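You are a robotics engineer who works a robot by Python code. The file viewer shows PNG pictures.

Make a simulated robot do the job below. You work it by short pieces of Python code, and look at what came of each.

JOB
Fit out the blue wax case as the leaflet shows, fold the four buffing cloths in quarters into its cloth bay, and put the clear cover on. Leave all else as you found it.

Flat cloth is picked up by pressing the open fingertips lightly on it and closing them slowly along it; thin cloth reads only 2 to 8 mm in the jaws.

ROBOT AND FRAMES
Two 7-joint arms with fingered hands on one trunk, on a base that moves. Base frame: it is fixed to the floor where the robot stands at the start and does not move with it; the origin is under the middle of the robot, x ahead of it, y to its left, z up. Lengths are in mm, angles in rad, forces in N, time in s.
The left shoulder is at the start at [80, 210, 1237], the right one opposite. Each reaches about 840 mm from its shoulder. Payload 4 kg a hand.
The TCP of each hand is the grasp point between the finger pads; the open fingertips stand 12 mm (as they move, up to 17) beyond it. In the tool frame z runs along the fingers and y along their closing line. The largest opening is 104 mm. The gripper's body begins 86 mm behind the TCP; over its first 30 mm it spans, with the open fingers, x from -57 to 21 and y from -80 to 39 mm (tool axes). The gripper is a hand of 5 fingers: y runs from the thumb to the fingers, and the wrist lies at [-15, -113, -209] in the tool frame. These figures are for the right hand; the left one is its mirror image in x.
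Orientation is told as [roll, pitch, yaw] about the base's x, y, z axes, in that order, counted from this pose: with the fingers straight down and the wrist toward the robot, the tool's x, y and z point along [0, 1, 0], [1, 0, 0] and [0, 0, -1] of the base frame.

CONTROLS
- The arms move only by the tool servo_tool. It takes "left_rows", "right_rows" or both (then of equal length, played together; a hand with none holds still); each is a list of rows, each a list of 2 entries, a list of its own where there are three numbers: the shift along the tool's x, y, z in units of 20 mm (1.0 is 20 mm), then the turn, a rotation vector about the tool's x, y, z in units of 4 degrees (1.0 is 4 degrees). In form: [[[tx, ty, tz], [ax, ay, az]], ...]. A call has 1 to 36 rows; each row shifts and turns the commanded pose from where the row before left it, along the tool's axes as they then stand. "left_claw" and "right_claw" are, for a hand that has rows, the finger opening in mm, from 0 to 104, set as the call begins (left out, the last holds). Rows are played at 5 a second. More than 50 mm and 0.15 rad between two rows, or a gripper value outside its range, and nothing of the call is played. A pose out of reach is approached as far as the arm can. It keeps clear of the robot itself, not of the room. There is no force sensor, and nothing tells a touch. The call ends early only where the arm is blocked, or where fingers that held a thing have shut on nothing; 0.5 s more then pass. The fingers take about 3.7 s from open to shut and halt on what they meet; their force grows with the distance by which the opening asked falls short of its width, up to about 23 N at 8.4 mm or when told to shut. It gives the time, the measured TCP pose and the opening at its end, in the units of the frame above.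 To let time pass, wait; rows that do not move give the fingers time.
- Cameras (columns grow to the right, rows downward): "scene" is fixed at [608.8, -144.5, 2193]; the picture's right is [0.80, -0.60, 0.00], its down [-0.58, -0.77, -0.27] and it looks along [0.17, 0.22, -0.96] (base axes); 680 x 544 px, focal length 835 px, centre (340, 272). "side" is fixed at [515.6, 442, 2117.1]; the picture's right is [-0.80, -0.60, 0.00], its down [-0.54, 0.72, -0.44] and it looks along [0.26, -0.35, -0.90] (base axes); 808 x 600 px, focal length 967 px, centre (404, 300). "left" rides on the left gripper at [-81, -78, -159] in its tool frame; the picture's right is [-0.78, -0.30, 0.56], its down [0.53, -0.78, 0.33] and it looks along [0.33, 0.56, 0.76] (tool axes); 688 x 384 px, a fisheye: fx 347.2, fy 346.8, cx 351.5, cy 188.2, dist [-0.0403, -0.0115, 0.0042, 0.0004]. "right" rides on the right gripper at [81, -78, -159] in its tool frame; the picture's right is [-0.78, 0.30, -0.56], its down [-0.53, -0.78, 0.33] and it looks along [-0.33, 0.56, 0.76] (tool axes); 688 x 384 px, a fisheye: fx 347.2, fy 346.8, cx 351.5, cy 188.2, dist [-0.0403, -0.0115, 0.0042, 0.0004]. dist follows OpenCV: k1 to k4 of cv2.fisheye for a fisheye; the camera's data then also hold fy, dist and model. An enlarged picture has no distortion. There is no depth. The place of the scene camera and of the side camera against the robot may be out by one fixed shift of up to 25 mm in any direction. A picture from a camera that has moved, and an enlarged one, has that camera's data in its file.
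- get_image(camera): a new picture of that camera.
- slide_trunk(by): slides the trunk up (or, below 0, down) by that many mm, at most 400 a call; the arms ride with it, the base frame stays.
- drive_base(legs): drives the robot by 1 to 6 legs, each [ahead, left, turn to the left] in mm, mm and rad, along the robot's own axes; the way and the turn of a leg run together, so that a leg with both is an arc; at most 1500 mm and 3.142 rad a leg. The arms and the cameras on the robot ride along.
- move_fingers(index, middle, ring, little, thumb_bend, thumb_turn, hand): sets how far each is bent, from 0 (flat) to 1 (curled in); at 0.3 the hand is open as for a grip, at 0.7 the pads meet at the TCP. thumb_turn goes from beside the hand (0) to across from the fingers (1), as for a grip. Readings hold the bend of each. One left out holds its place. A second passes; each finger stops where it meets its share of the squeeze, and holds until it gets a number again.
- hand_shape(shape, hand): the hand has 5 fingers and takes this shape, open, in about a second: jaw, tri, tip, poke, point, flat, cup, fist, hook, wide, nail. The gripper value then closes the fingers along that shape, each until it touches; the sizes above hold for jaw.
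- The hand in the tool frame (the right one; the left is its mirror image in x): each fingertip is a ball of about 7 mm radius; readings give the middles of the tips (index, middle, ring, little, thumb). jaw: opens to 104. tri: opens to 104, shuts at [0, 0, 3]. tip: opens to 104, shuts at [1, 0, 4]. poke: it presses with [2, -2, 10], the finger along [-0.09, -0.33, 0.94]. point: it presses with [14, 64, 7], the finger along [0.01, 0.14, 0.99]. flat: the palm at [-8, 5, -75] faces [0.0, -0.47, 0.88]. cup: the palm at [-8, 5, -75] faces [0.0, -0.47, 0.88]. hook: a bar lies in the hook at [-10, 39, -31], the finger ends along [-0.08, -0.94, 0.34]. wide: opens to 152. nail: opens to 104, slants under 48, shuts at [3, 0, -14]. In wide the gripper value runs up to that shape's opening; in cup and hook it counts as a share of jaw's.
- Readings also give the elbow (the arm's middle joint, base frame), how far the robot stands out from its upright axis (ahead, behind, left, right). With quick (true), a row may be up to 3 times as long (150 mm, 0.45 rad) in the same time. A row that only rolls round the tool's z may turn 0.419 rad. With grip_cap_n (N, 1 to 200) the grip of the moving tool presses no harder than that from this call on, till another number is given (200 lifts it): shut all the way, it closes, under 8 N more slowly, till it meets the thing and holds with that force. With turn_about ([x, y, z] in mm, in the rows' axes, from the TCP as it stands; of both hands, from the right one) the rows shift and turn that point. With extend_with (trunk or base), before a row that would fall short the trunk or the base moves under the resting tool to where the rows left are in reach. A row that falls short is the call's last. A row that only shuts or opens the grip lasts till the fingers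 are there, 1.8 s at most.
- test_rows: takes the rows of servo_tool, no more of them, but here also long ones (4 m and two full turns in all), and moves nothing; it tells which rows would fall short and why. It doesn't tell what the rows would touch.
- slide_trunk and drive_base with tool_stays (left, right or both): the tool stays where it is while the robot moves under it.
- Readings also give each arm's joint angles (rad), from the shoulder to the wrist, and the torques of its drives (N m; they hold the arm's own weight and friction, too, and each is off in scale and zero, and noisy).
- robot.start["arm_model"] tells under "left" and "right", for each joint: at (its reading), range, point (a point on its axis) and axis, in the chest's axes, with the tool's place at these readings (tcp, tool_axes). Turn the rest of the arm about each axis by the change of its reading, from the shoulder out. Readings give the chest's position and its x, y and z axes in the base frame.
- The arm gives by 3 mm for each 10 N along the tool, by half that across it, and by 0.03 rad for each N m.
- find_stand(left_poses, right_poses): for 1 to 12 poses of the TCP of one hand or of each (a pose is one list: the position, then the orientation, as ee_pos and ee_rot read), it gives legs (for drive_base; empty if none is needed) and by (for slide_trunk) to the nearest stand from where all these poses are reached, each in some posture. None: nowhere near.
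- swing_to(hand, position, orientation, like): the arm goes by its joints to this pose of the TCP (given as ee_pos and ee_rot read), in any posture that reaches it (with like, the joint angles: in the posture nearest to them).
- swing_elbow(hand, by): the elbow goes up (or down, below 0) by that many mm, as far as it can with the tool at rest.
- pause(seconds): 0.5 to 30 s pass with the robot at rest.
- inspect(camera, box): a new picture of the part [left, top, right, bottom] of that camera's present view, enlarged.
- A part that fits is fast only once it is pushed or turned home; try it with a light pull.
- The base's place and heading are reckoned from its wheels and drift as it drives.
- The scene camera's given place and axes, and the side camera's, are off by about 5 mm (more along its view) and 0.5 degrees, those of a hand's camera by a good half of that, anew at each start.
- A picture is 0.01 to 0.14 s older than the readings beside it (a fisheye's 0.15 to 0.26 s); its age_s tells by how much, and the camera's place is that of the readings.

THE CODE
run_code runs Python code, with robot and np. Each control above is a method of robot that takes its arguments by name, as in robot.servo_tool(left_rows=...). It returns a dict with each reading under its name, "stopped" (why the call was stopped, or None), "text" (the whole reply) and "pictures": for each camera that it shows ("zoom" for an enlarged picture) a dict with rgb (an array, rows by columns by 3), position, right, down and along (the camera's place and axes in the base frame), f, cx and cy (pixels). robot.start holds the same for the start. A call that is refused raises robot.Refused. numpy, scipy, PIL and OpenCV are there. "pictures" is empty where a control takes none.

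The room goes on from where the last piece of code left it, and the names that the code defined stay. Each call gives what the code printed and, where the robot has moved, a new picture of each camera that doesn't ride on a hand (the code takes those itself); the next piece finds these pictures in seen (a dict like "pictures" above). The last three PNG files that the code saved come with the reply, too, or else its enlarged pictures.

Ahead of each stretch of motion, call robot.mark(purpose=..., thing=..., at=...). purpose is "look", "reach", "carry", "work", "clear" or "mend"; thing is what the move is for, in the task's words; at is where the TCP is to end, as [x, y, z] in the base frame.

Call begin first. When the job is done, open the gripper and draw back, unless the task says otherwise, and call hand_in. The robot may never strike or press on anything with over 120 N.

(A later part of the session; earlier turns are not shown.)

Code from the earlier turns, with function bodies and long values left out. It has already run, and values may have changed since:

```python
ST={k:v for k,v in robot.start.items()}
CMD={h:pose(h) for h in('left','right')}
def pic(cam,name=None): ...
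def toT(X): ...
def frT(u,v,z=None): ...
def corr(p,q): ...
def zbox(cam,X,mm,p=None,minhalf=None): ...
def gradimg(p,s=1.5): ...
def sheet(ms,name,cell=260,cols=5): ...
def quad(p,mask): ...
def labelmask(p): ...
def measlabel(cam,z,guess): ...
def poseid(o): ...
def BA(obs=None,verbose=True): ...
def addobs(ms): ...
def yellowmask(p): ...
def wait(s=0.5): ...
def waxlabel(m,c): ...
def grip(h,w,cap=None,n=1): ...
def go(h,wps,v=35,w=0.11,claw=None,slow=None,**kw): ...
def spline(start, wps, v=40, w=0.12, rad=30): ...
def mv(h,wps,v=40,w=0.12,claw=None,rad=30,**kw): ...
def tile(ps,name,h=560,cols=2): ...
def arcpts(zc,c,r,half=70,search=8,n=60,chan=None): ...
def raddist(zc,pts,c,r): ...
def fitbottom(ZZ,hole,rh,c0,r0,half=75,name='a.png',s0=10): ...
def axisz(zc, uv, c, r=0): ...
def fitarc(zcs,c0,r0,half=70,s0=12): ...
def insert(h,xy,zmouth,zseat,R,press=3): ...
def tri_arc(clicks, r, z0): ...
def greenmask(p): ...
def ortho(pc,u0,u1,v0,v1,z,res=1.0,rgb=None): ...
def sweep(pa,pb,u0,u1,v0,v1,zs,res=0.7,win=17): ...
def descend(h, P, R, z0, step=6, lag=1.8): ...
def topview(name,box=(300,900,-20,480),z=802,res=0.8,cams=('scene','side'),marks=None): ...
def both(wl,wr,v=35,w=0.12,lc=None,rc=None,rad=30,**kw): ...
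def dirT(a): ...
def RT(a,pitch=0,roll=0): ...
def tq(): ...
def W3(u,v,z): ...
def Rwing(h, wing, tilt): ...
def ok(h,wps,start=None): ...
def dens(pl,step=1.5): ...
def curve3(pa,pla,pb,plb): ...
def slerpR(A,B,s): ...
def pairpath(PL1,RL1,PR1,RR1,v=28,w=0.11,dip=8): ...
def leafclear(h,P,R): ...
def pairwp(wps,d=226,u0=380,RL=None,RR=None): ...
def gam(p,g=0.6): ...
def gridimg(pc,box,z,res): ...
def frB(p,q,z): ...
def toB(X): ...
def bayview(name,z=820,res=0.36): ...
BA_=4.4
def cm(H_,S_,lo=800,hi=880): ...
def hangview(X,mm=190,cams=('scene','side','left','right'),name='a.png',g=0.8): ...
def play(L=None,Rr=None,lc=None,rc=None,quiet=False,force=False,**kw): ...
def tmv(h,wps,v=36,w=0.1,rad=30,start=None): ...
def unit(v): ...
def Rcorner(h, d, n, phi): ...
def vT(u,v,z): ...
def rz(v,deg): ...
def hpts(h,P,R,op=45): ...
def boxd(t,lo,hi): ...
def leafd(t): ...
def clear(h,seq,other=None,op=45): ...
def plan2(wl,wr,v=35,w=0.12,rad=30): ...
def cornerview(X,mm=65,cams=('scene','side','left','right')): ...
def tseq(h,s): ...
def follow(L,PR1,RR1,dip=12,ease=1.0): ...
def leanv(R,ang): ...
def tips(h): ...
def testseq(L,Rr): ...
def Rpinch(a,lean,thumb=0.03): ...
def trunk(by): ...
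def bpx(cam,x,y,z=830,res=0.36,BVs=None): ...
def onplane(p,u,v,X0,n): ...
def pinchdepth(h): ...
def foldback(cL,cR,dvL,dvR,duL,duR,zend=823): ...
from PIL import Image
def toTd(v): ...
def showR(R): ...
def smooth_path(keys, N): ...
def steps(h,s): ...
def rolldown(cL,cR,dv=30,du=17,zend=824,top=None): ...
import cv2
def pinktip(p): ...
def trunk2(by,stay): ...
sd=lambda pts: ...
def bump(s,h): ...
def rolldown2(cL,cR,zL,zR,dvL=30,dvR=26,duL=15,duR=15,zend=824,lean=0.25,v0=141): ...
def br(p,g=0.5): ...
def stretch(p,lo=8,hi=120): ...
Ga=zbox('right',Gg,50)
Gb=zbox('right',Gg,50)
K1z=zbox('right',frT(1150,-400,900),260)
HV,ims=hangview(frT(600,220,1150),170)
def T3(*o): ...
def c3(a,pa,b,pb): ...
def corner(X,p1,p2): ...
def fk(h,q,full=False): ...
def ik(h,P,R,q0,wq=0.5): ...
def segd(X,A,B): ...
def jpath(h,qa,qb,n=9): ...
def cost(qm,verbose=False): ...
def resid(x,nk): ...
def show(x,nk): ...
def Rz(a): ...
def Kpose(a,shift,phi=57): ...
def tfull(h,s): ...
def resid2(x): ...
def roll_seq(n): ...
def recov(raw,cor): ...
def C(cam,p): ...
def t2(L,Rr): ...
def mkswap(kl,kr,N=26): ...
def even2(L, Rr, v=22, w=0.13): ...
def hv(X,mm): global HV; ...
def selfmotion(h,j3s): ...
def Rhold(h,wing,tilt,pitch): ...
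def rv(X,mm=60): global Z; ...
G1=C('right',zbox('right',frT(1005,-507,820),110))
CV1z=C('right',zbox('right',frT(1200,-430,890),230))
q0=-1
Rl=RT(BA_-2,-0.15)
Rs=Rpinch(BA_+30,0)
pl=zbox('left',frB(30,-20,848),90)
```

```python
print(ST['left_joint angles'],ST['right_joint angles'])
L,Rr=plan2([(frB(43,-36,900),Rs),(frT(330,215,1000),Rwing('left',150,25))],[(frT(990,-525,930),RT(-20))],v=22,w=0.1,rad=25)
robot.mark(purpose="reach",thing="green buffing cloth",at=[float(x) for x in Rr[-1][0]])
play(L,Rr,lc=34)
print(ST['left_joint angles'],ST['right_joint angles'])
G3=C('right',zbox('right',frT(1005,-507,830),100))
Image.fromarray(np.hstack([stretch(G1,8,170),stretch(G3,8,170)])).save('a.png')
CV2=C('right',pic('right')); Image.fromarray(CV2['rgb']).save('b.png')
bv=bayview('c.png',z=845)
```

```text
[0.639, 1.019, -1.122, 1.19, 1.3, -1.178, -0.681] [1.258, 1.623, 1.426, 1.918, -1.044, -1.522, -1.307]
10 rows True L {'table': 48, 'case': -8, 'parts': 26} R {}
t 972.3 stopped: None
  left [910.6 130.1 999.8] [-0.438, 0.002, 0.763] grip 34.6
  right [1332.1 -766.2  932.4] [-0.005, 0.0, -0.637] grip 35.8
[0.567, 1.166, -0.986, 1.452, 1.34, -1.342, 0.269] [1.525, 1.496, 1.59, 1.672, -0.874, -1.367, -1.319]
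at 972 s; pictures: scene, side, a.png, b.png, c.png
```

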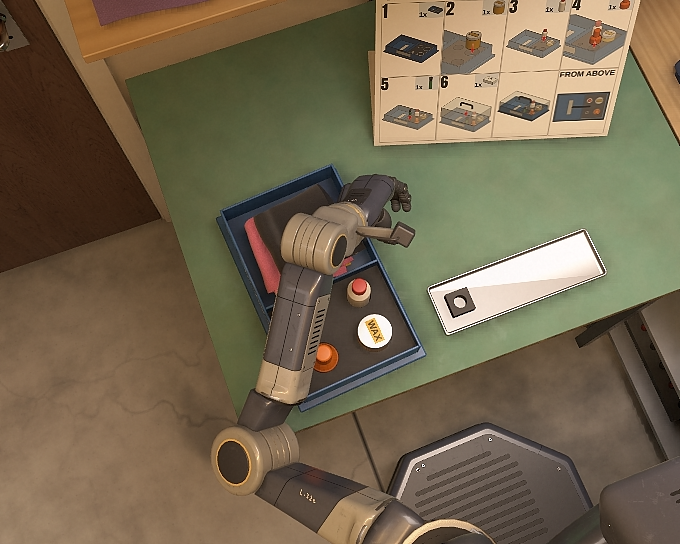

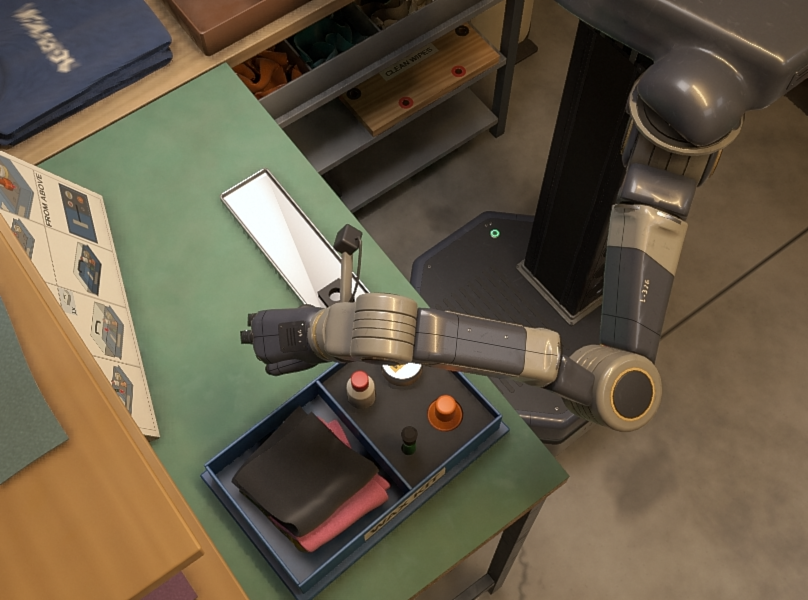

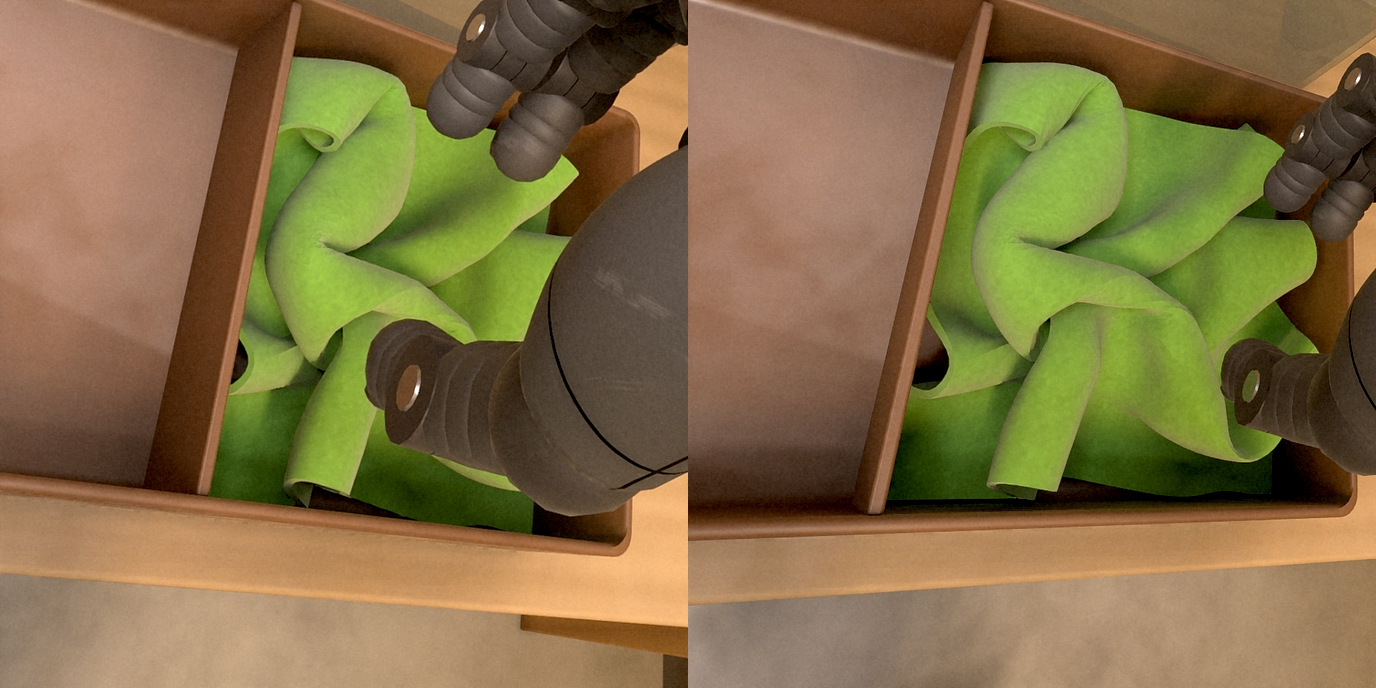

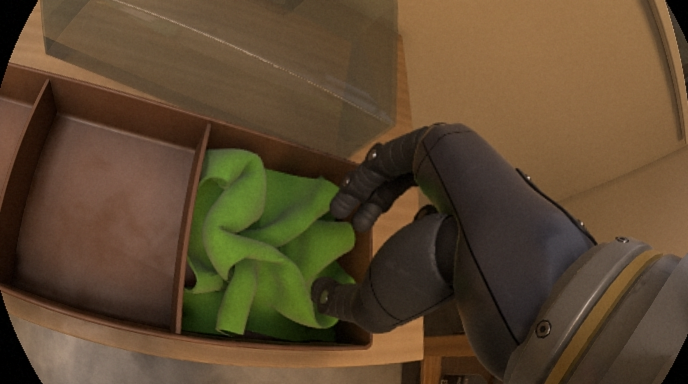

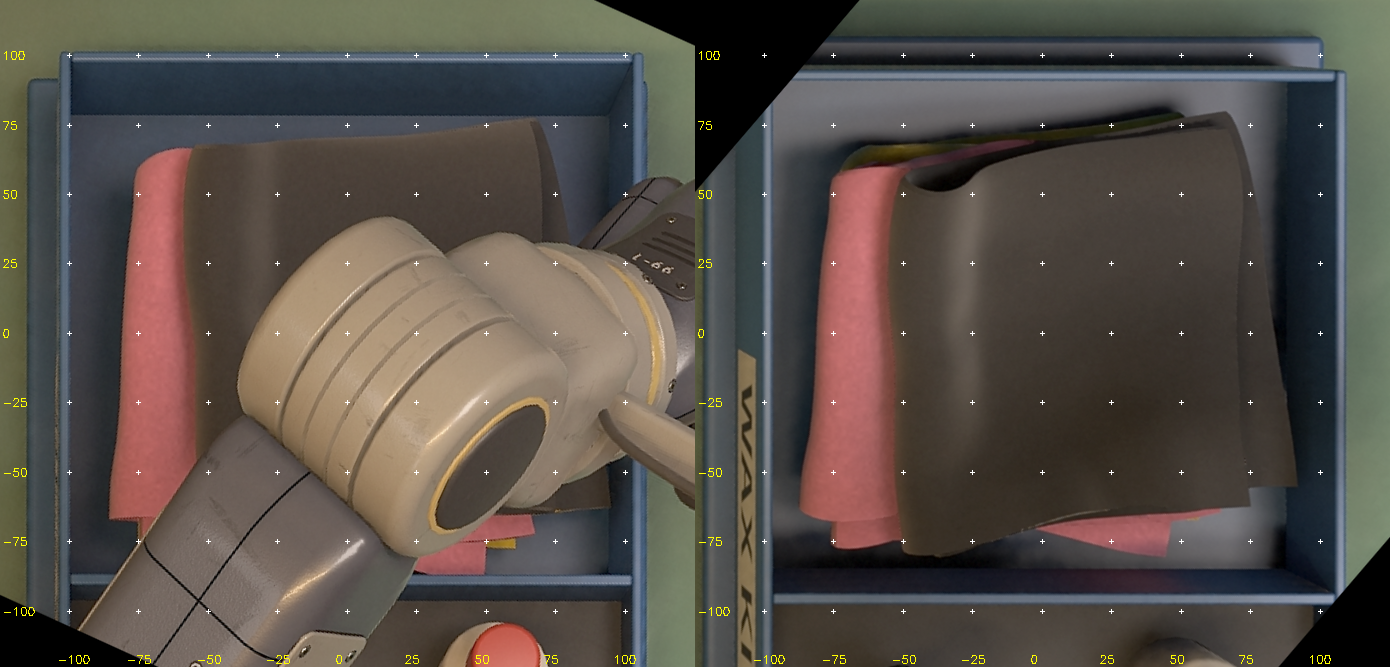

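```python
for a_,b_ in (((320,241),(330,240)),((335,145),(349,142)),((352,495),(370,491)),((287,487),(302,484)),((342,328),(362,318)),((393,88),(410,84)),((348,252),(378,249)),((517,230),(545,216))):
    T3((G1,*a_),(G3,*b_))
ims=[]
for g in (G1,G3):
    im=np.array(ortho(g,920,1095,-600,-420,835,res=0.3,rgb=stretch(g,8,170))).copy()
    for u in range(925,1095,25):
        for v in range(-600,-420,25): cv2.drawMarker(im,(int((u-920)/.3),int((-420-v)/.3)),(255,255,255),cv2.MARKER_CROSS,5,1)
        cv2.putText(im,str(u),(int((u-920)/.3)-12,im.shape[0]-4),cv2.FONT_HERSHEY_SIMPLEX,0.38,(255,255,0),1)
    for v in range(-600,-420,25): cv2.putText(im,str(v),(2,int((-420-v)/.3)+4),cv2.FONT_HERSHEY_SIMPLEX,0.38,(255,255,0),1)
    ims.append(im)
Image.fromarray(np.hstack(ims)).save('a.png')
```

```text
[1011.3 -468.2  853.6] [0.4 0.4]
[1047.1 -469.3  850. ] [0.1 0.1]
[ 937.2 -492.   854.8] [0.1 0.1]
[ 938.2 -475.2  843. ] [0.7 0.7]
[ 988.  -484.   846.5] [0.7 0.7]
[1072.8 -485.6  855.5] [0.3 0.3]
[1017.9 -490.7  827.6] [0.2 0.2]
[1034.4 -545.6  853.9] [0.1 0.1]
at 972 s; pictures: a.png
```

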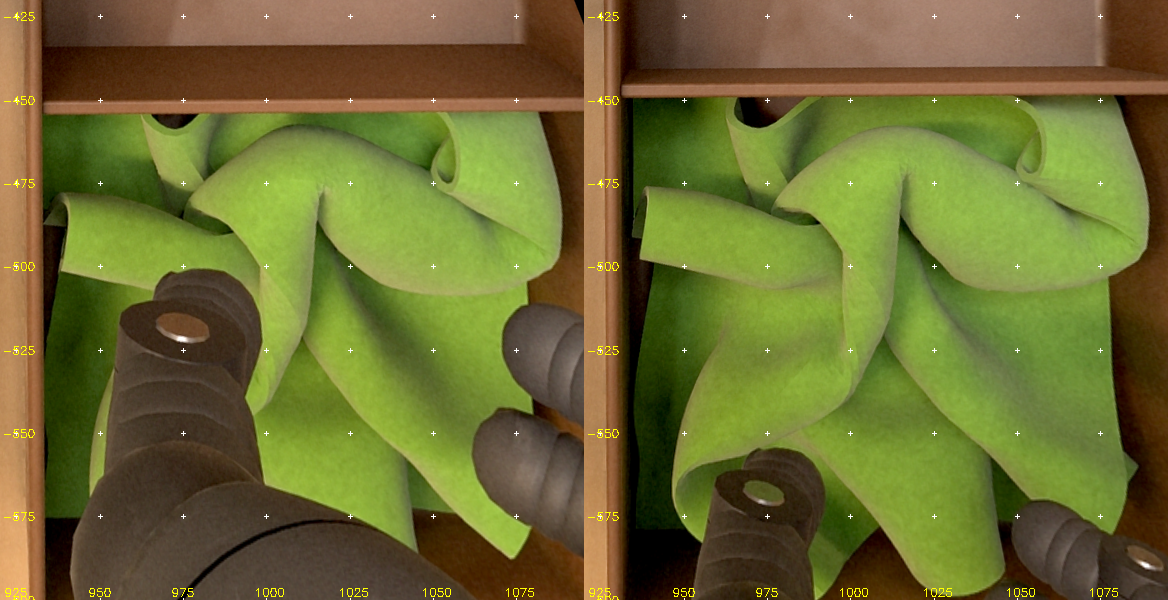

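```python
CV2z=C('right',robot.inspect(camera='right',box=[30,0,420,200])['pictures']['zoom'])
print(CV1z['rgb'].shape,CV2z['rgb'].shape)
Image.fromarray(gam(CV1z,0.7)).save('a.png'); Image.fromarray(gam(CV2z,0.7)).save('b.png')
K1zc=C('right',K1z); Image.fromarray(gam(K1zc,0.7)).save('c.png')
```

```text
(688, 688, 3) (688, 688, 3)
at 972 s; pictures: a.png, b.png, c.png
```

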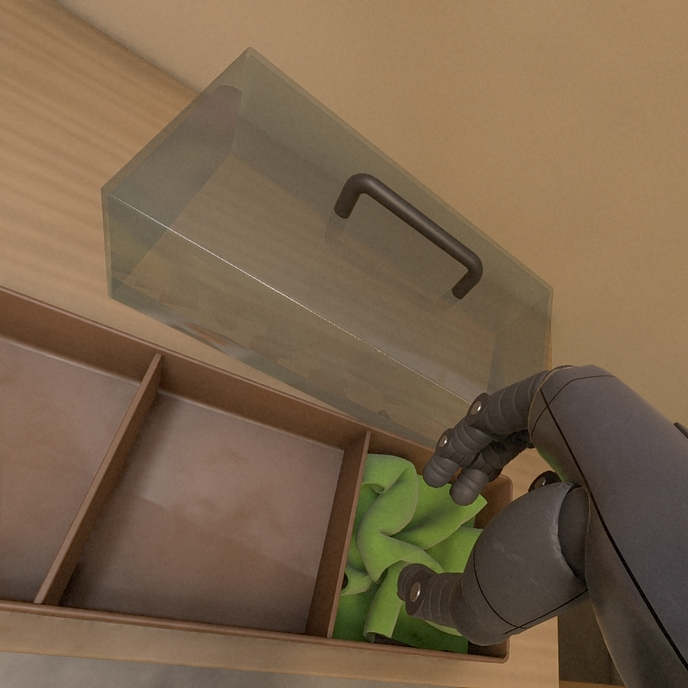

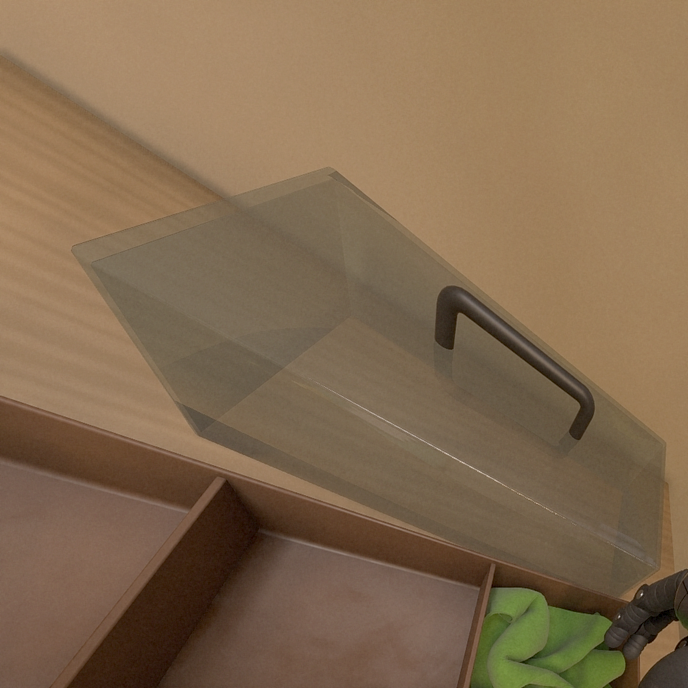

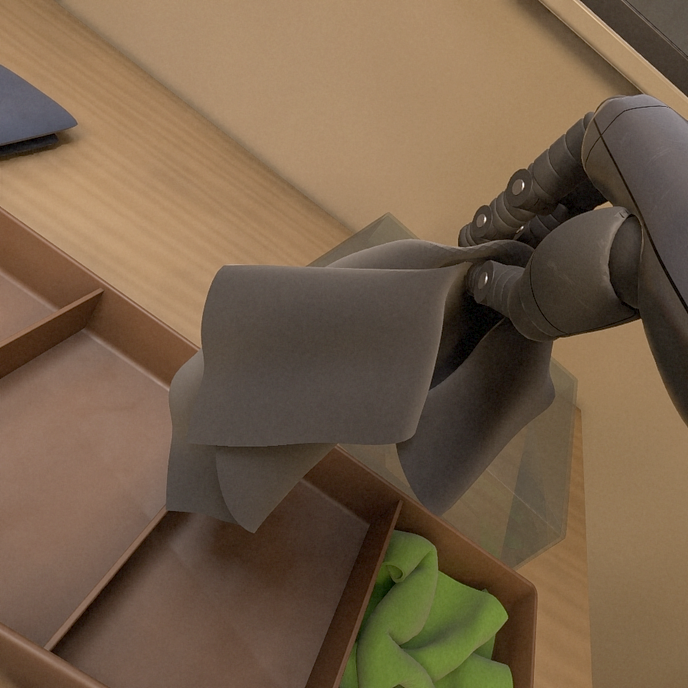

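```python
a_,b_,c_=CV1z,CV2z,K1zc
cov={}
cov['top near L']=T3((a_,101,189),(b_,71,247))
cov['top far L']=T3((a_,249,46),(b_,329,167),(c_,388,212))
cov['top far R']=T3((a_,553,288),(b_,666,442),(c_,577,377))
cov['bot near L']=T3((a_,109,296),(b_,199,437))
cov['top near R']=T3((b_,660,567),(c_,567,537))
cov['h L']=T3((a_,341,214),(b_,444,345))
cov['h R']=T3((a_,458,295),(b_,575,436))
cov['hb L']=T3((a_,363,183),(b_,456,297))
cov['hb R']=T3((a_,471,261),(b_,584,397))
```

```text
[1154.6 -235.2  905.1] [0.3 0.3]
[1370.  -256.9  905.1] [0.8 0.  0.8]
[1339.5 -616.8  903.1] [1.6 0.8 2.1]
[1156.8 -234.2  794.9] [0.5 0.5]
[1098.6 -572.9  928.3] [0.7 0.7]
[1248.5 -365.9  904.9] [0. 0.]
[1234.1 -485.2  906.8] [0.1 0.1]
[1247.8 -370.4  941.5] [0.6 0.6]
[1248.5 -478.8  935.5] [0.6 0.6]
at 972 s; pictures: none, as the robot has not moved
```

```python
Rg=RT(38); Gg=frT(1033,-532,827)
print(tmv('right',[(frT(1033,-532,885),Rg),(Gg,Rg)],v=16))
robot.mark(purpose="reach",thing="green buffing cloth",at=[float(x) for x in Gg])
r=mv('right',[(frT(1033,-532,882),Rg),(Gg,Rg)],v=16,w=0.12,claw=32,rad=15)
tips('right')
Ga=zbox('right',Gg,55)
r=grip('right',0,16,n=1)
tips('right')
Gb=zbox('right',Gg,55)
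Image.fromarray(np.hstack([stretch(Ga,8,170),stretch(Gb,8,170)])).save('a.png'); print(ST['right_joint angles'],toT(ST['right_elbow']))
```

```text
right hand would fall short: row 10, 11, 12, 14 (row 10: joint 1 at its end (1 is at the shoulder); short by 3.0 mm and 0.052 rad; another posture of the arm reaches the last pose; with extend_with th
right hand would fall short: row 9, 10, 12 (row 9: joint 1 at its end (1 is at the shoulder); short by 8.0 mm and 0.105 rad; another posture of the arm reaches the last pose; with extend_with the robot looks for a place from which the rows are in reach)
right fingertips at the last pose, as now bent (base frame): [[1391.0, -768.0, 826.0], [1397.0, -784.0, 826.0], [1374.0, -811.0, 885.0], [1377.0, 
Traceback (most recent call last):
  File "code385", line 4, in <module>
    r=mv('right',[(frT(1033,-532,882),Rg),(Gg,Rg)],v=16,w=0.12,claw=32,rad=15)
  File "code45", line 28, in mv
    return play(s if h=='left' else None,s if h=='right' else None,lc=claw if h=='left' else None,rc=claw if h=='right' else None,**kw)
  File "code126", line 4, in play
    if not force and not testseq(L,Rr): raise RuntimeError('rows fall short; nothing moved')
                                        ^^^^^^^^^^^^^^^^^^^^^^^^^^^^^^^^^^^^^^^^^^^^^^^^^^^^
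RuntimeError: rows fall short; nothing moved
at 972 s; pictures: scene, side
```

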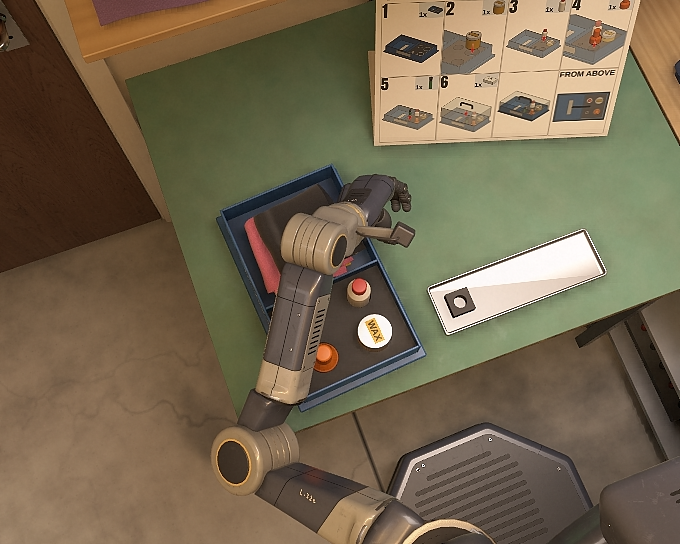

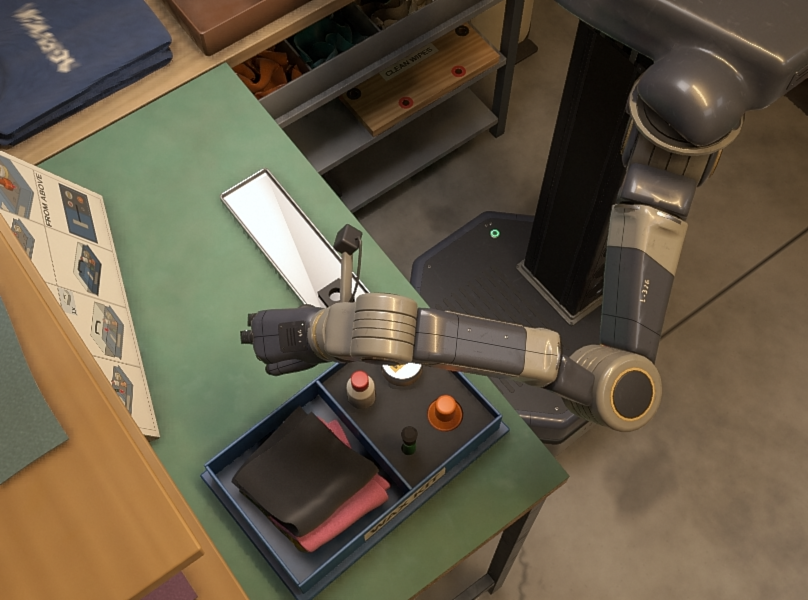

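```python
for a in(28,20,12):
    Rg=RT(a)
    print(a,tmv('right',[(frT(1033,-532,882),Rg),(Gg,Rg),(frT(1028,-528,900),RT(a-5,-0.05)),(frT(1010,-510,1020),RT(a-20,-0.35))],v=24))
```

```text
28 ok
20 ok
12 ok
at 972 s; pictures: scene, side
```

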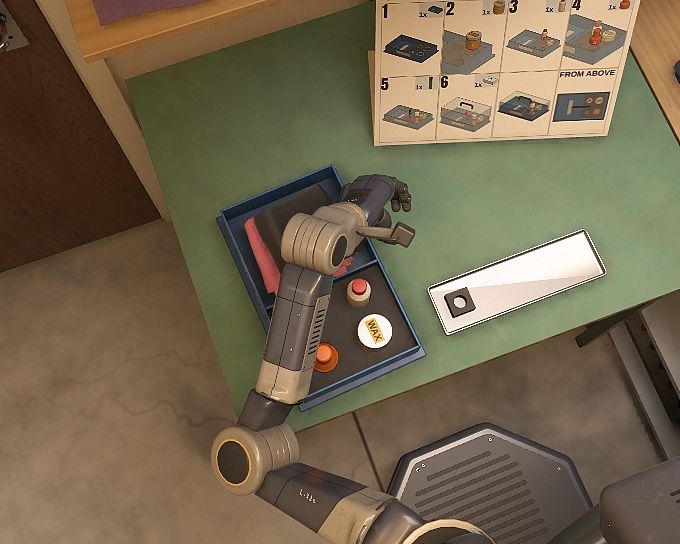

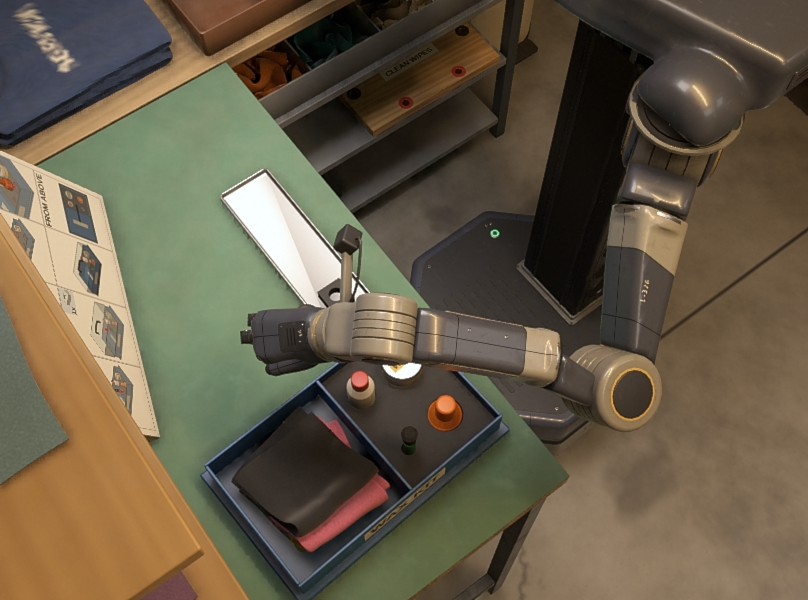

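```python
Rg=RT(26); Gg=frT(1029,-530,827)
robot.mark(purpose="reach",thing="green buffing cloth",at=[float(x) for x in Gg])
r=mv('right',[(frT(1029,-530,882),Rg),(Gg,Rg)],v=16,w=0.12,claw=30,rad=15)
tips('right')
Ga=zbox('right',Gg,55)
r=grip('right',0,16,n=1)
tips('right')
Gb=zbox('right',Gg,55)
Image.fromarray(np.hstack([stretch(Ga,8,170),stretch(Gb,8,170)])).save('a.png'); print(ST['right_joint angles'],toT(ST['right_elbow']))
```

```text
t 975.0 stopped: None
  right [1367.8 -782.2  829.2] [-0.004, 0.003, 0.169] grip 30.2
right [1029.57 -528.08  829.2 ] cmd z 827.0 grip 30.2 [[1045.0, -510.9, 824.8], [1053.2, -526.7, 825.3], [1009.2, -538.0, 826.6]]
t 977.1 None grip 0.0 [[4.4, 2.4, 4.1], [-8.7, 0.7, 5.2], [-25.0, -7.4, -60.3], [-36.6, -7.8, -65.9], [-1.4, -12.2, 3.3]]
right [1029.5 -528.2  829.3] cmd z 827.0 grip 0.0 [[1029.7, -523.2, 825.2], [1034.0, -535.7, 824.1], [1019.2, -534.9, 826.0]]
[1.862, 1.283, 1.599, 1.084, -0.705, -1.592, -1.871] [ 893.19 -297.2  1081.  ]
at 977 s; pictures: scene, side, a.png
```

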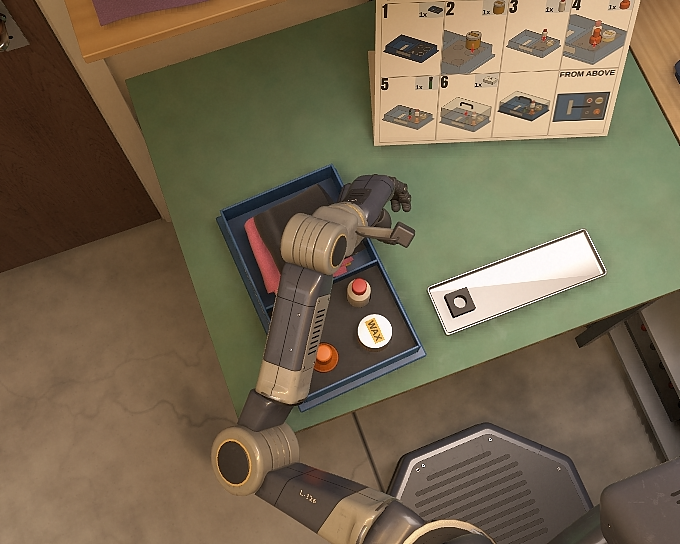

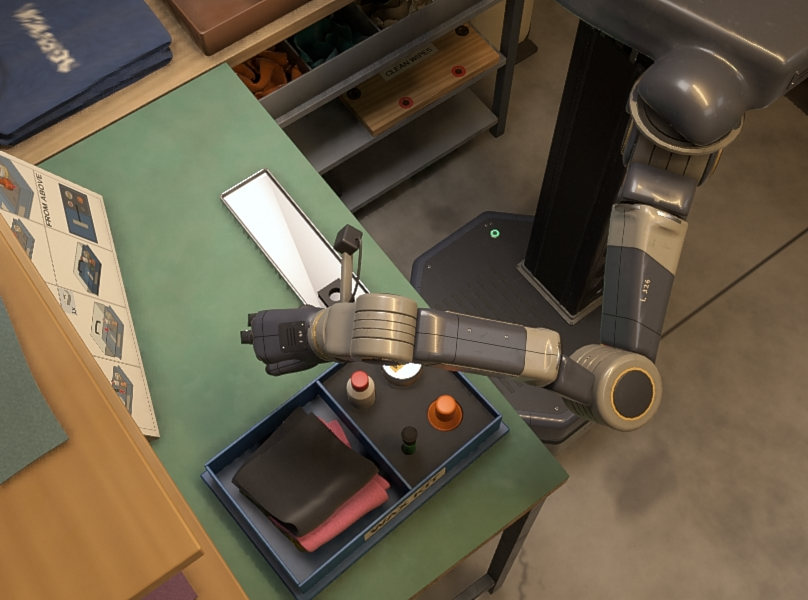

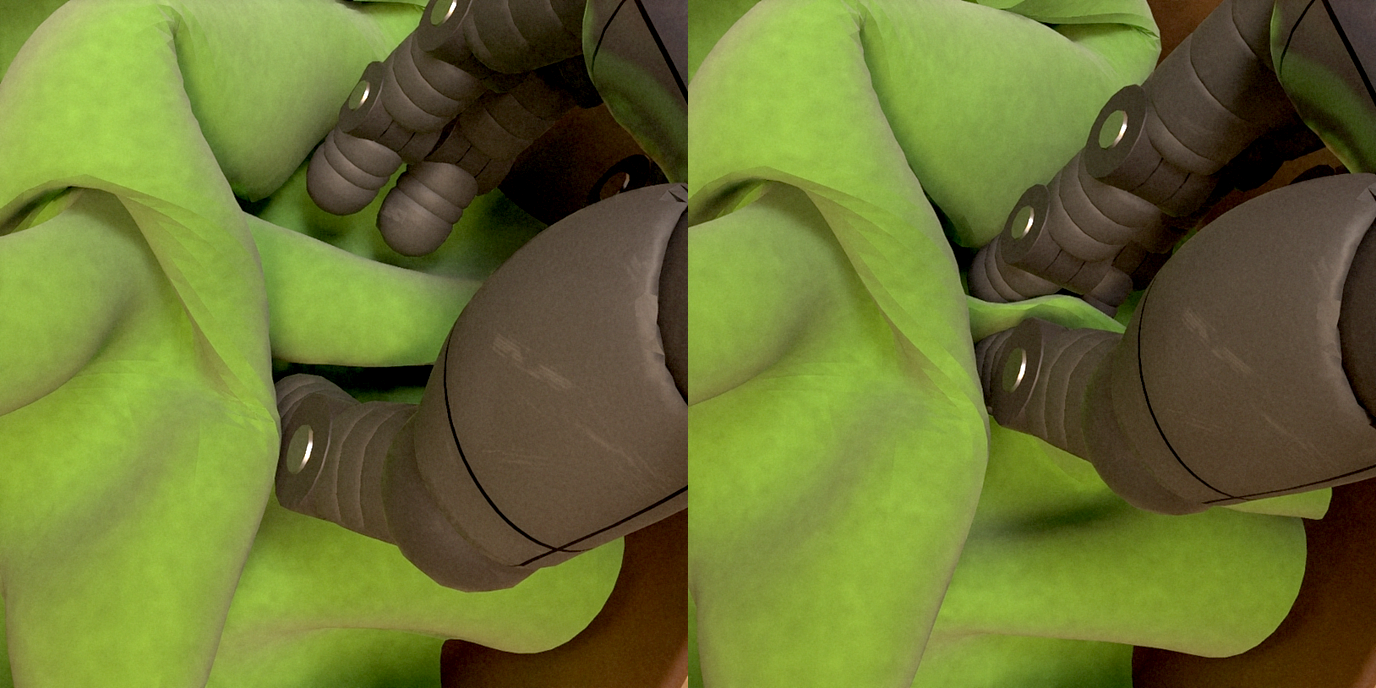

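```python
robot.mark(purpose="carry",thing="green buffing cloth",at=[float(x) for x in frT(630,230,1350)])
trunk(90)
tips('right')
Ka=zbox('right',frT(1015,-520,880),110)
wps=[(frT(1015,-505,1040),RT(15,-0.35)),(frT(1005,-440,1180),RT(15,-0.7))]
print(tmv('right',wps,v=28,w=0.11,rad=40))
r=mv('right',wps,v=28,w=0.11,rad=40)
tips('right'); print(ST['right_joint angles'],toT(ST['right_elbow']))
K2=C('right',pic('right')); Image.fromarray(K2['rgb']).save('a.png'); Image.fromarray(Ka['rgb']).save('b.png')
selfmotion('right',np.linspace(ST['right_joint angles'][2],-1.2,8))
```

```text
trunk None [824.9, -410.9, 1256.5] [array([ 1.3,  0.8, -1.2]), array([0.5, 2.5, 2. ])]
right [1029.49 -527.47  919.  ] cmd z 917.0 grip 0.0 [[1029.7, -522.5, 914.9], [1034.0, -535.0, 913.8], [1019.2, -534.1, 915.7]]
right hand would fall short: row 11, 12 (row 11: the arm would meet the robot's body; short by 11.0 mm and 0.017 rad; another posture of the arm reaches the last pose; with extend_with the robot looks
right hand would fall short: row 11, 12 (row 11: the arm would meet the robot's body; short by 11.0 mm and 0.017 rad; another posture of the arm reaches the last pose; with extend_with the robot looks for a place from which the rows are in reach)
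right fingertips at the last pose, as now bent (base frame): [[1375.0, -684.0, 1180.0], [1374.0, -697.0, 1179.0], [1325.0, -711.0, 1230.0], [1320.0, -723
Traceback (most recent call last):
  File "code388", line 7, in <module>
    r=mv('right',wps,v=28,w=0.11,rad=40)
  File "code45", line 28, in mv
    return play(s if h=='left' else None,s if h=='right' else None,lc=claw if h=='left' else None,rc=claw if h=='right' else None,**kw)
  File "code126", line 4, in play
    if not force and not testseq(L,Rr): raise RuntimeError('rows fall short; nothing moved')
                                        ^^^^^^^^^^^^^^^^^^^^^^^^^^^^^^^^^^^^^^^^^^^^^^^^^^^^
RuntimeError: rows fall short; nothing moved
at 979 s; pictures: scene, side, 3051_zoom.png
```

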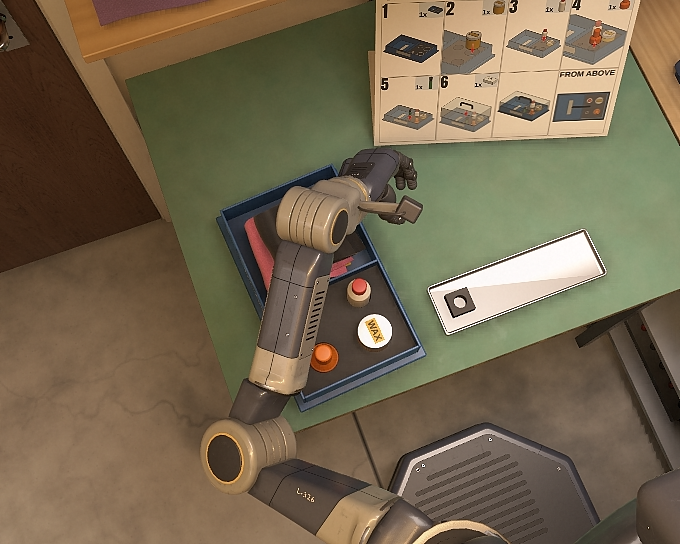

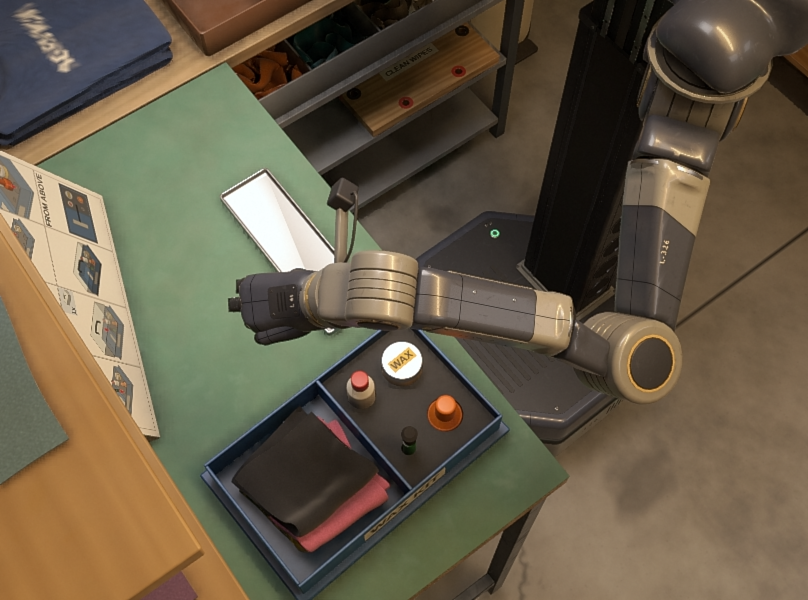

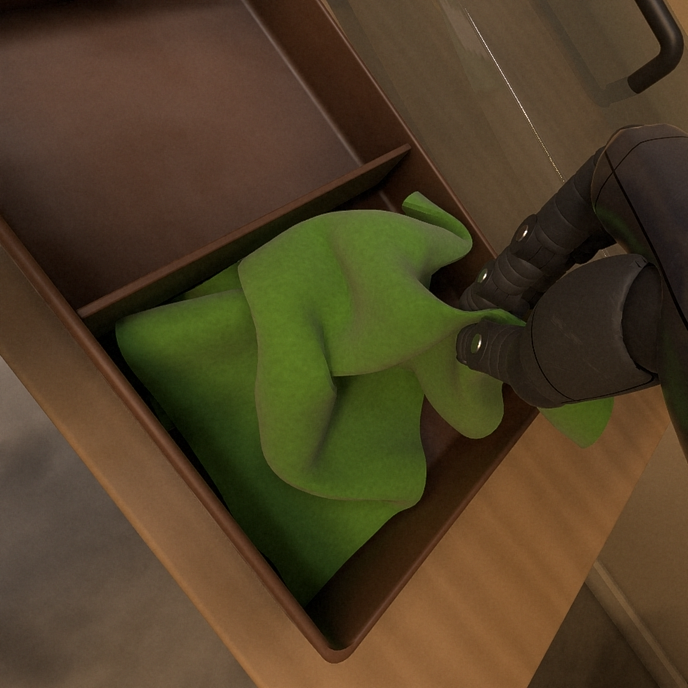

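```python
opts=[]
for p1,p2,a2,u2,v2 in((-0.3,-0.5,10,1030,-470),(-0.3,-0.6,10,1050,-450),(-0.35,-0.6,25,1040,-430),(-0.3,-0.55,0,1040,-440)):
    wps=[(frT(1022,-510,1040),RT(18,p1)),(frT(u2,v2,1170),RT(a2,p2)),(frT(1010,-120,1210),RT(28,-0.6)),(frT(790,150,1280),RT(60,-0.45)),(frT(635,230,1350),RT(90,-0.3))]
    s=spline(CMD['right'],wps,v=42,w=0.11,rad=50); print(p1,p2,a2,len(s),tseq('right',s)); opts.append(wps)
```

```text
-0.3 -0.5 10 29 ok
-0.3 -0.6 10 29 ok
-0.35 -0.6 25 29  row 8, 9, 10, 11, 12, 13, 14, 15, 16, 17, 18, 19, 20, 21, 22, 23, 24, 25, 26, 27, 28, 29 (row 8: the arm would meet the r
-0.3 -0.55 0 29 ok
at 979 s; pictures: scene, side
```

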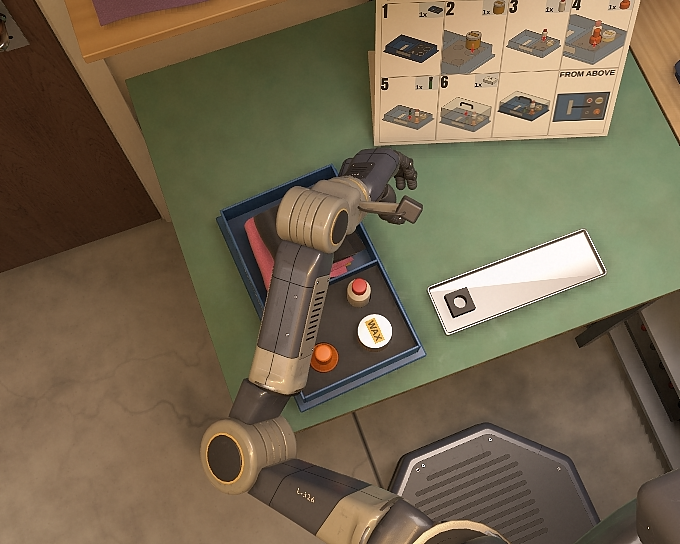

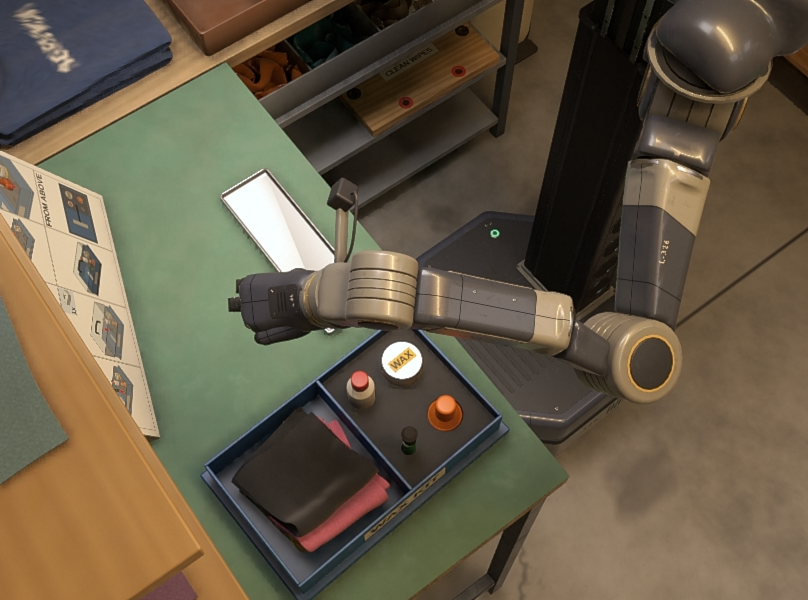

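```python
s=spline(CMD['right'],opts[0][:4],v=36,w=0.11,rad=50); print(len(s),clear('right',s))
play(None,s)
tips('right'); print(ST['right_joint angles'],toT(ST['right_elbow']))
selfmotion('right',np.linspace(ST['right_joint angles'][2],-1.2,8))
wait(1.5)
hv(frT(780,150,1130),200)
```

```text
28 {}
t 985.7 stopped: None
  right [1331.5  -60.6 1279.8] [-0.002, -0.447, 0.764] grip 0.0
right [ 788.8   153.14 1279.8 ] cmd z 1280.0 grip 0.0 [[786.9, 158.7, 1277.1], [797.8, 151.3, 1275.4], [784.6, 144.2, 1270.8]]
[-0.442, 1.611, 0.866, 2.009, -1.007, -1.538, -0.852] [ 459.16   18.03 1256.  ]
[-0.44  1.61  0.87  2.01 -1.01 -1.54 -0.85] [ 459.   19. 1255.]
[-0.13  1.34  0.57  2.01 -0.71 -1.85 -0.58] [ 552.   41. 1171.]
[ 0.17  1.21  0.28  2.01 -0.4  -2.02 -0.29] [ 642.   30. 1132.]
[ 0.47  1.17 -0.02  2.01 -0.07 -2.09  0.02] [ 725.    1. 1121.]
[ 0.78  1.22 -0.31  2.01  0.27 -2.06  0.34] [ 800.  -44. 1135.]
[ 1.08  1.37 -0.61  2.01  0.61 -1.92  0.67] [ 867. -107. 1179.]
[ 1.39  1.66 -0.9   2.01  0.95 -1.61  0.98] [ 906. -194. 1272.]
[ 1.73  2.22 -1.2   2.01  1.3  -1.04  1.26] [ 848. -290. 1432.]
at 988 s; pictures: scene, side, a.png, b.png
```

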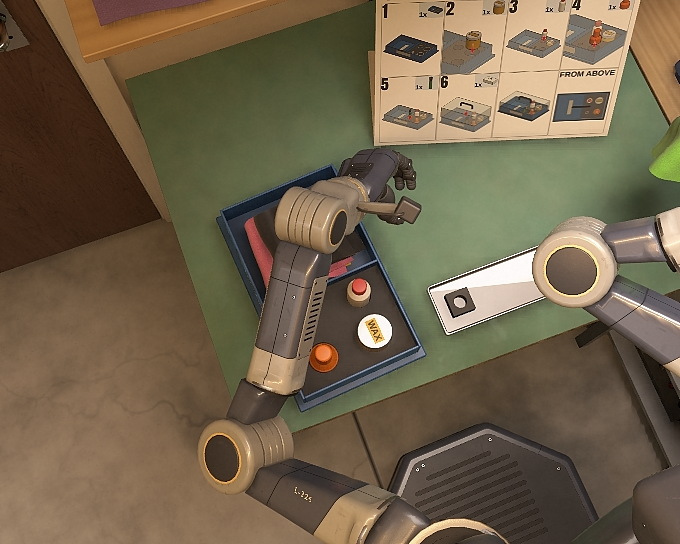

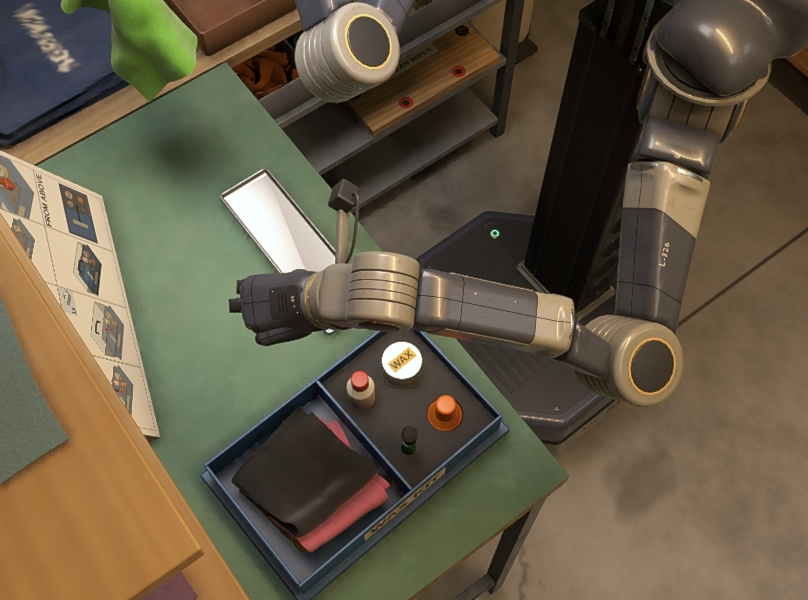

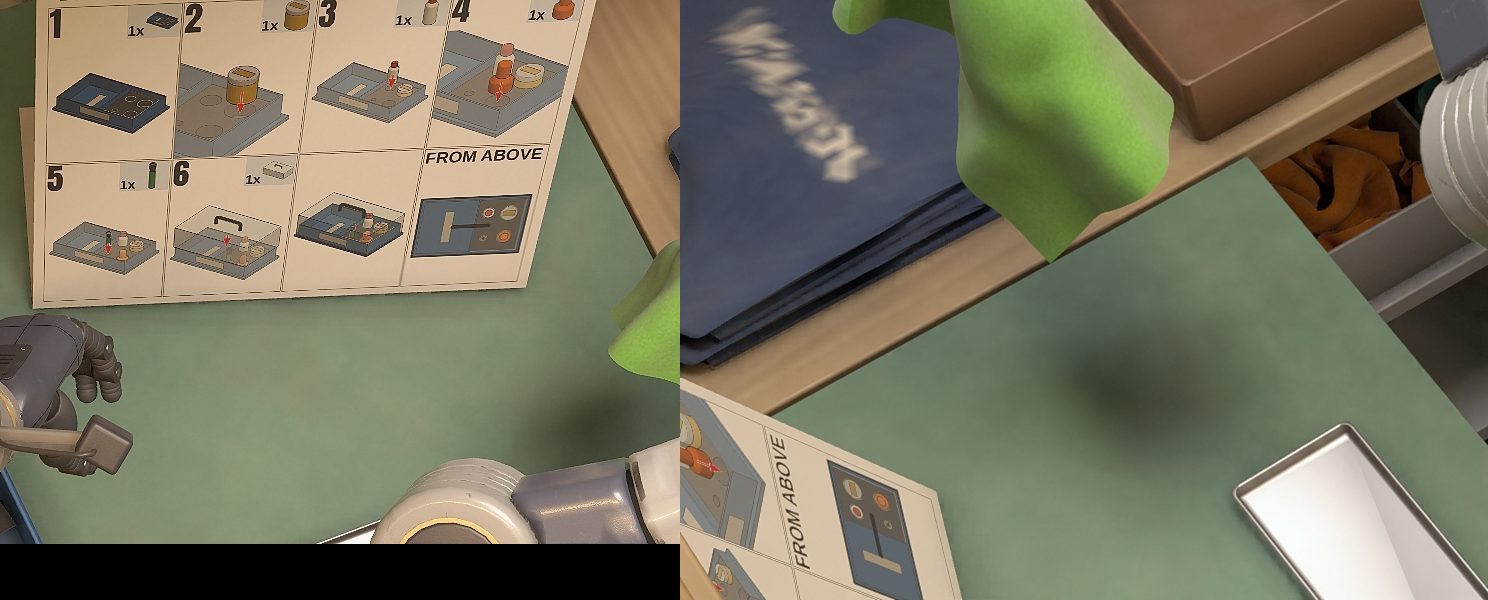

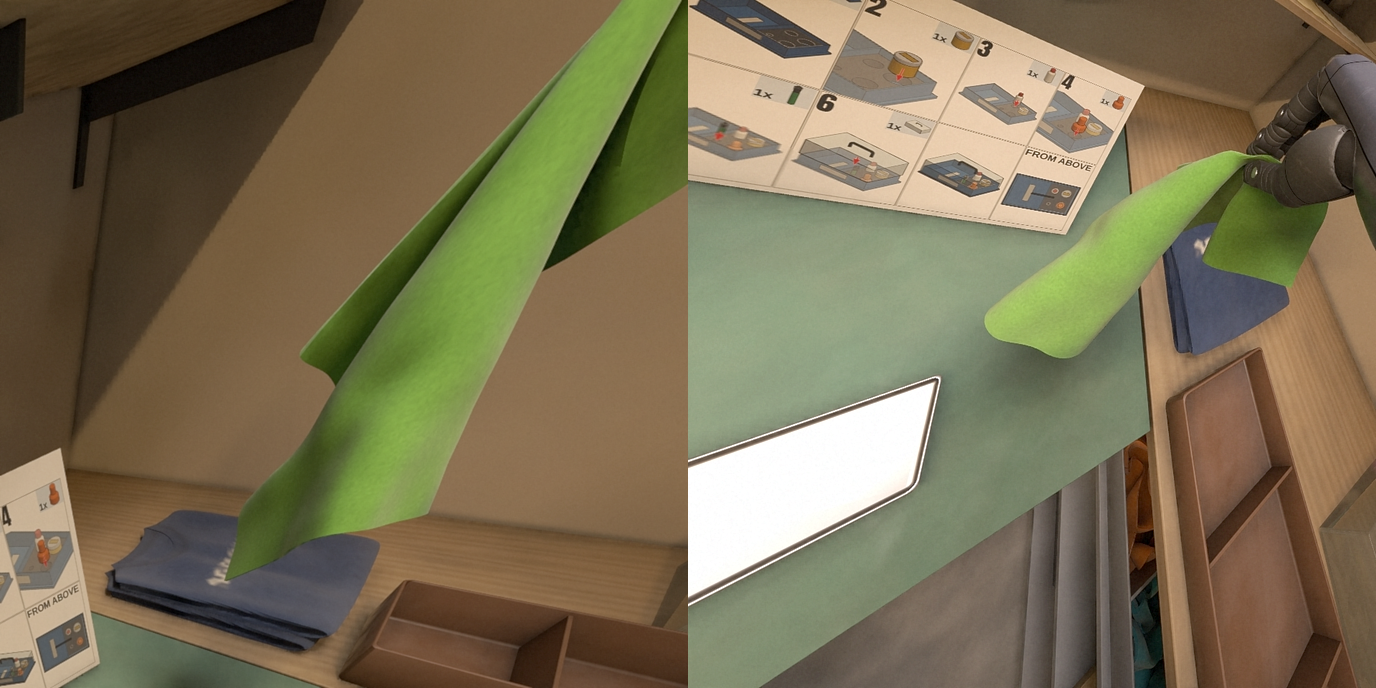

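```python
sc,si,le,ri=[HV[k] for k in('scene','side','left','right')]
K=T3((si,373,261),(le,226,580))
k1=c3(si,[(355,243),(335,224),(315,206),(290,190)],le,[(226,580),(235,555),(238,520),(255,492),(288,464),(310,425),(335,385)])
k2=c3(si,[(390,245),(405,226),(425,210),(455,203),(478,190)],le,[(226,580),(265,562),(300,545),(330,536),(380,528),(410,518),(430,513)])
dK,nK=corner(K,k1[1],k2[1]); print(toT(K)-toT(CMD['right'][0]))
```

```text
[ 727.5  188.6 1013. ] [0.5 0.5]
[([743.0, 191.0, 1014.0], np.float64(0.0)), ([757.0, 195.0, 1019.0], np.float64(0.0)), ([740.0, 205.0, 1060.0], np.float64(0.1)), ([768.0, 209.0, 1048.0], np.float64(0.2))]
[([719.0, 179.0, 1027.0], np.float64(0.3)), ([714.0, 168.0, 1042.0], np.float64(0.3)), ([703.0, 158.0, 1059.0], np.float64(0.0)), ([680.0, 148.0, 1081.0], np.float64(0.3)), ([670.0, 137.0, 1093.0], np.float64(0.2))]
d [ 0.51 -0.29  0.81] n [-0.27  0.84  0.47] ang 107.0
[ -62.53   38.56 -266.97]
at 988 s; pictures: none, as the robot has not moved
```

```python
opts=[]
for wps in ([(frT(740,215,1310),RT(95,-0.75)),(frT(645,240,1385),RT(145,-0.3))],
            [(frT(745,225,1320),RT(100,-0.9)),(frT(645,240,1385),RT(145,-0.4))],
            [(frT(645,240,1385),RT(145,-0.45))],
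            [(frT(650,245,1380),RT(150,-0.6))],
            [(frT(600,180,1360),RT(15,-0.35))],[(frT(630,180,1360),RT(20,-0.35))]):
    s=spline(CMD['right'],wps,v=26,w=0.11,rad=50); print(len(s),tseq('right',s),clear('right',s,[CMD['left']])); opts.append(wps)
```

```text
17 ok {}
17 ok {}
15  row 10, 11, 12, 13, 14, 15 (row 10: the arm would meet the robot's body; short by 14.0 mm and 0.105 rad; another posture  {}
16  row 10, 11, 12, 13, 14, 15, 16 (row 10: the arm would meet the robot's body; short by 9.0 mm and 0.07 rad; another postur {}
10 ok {}
8 ok {}
at 988 s; pictures: scene, side
```

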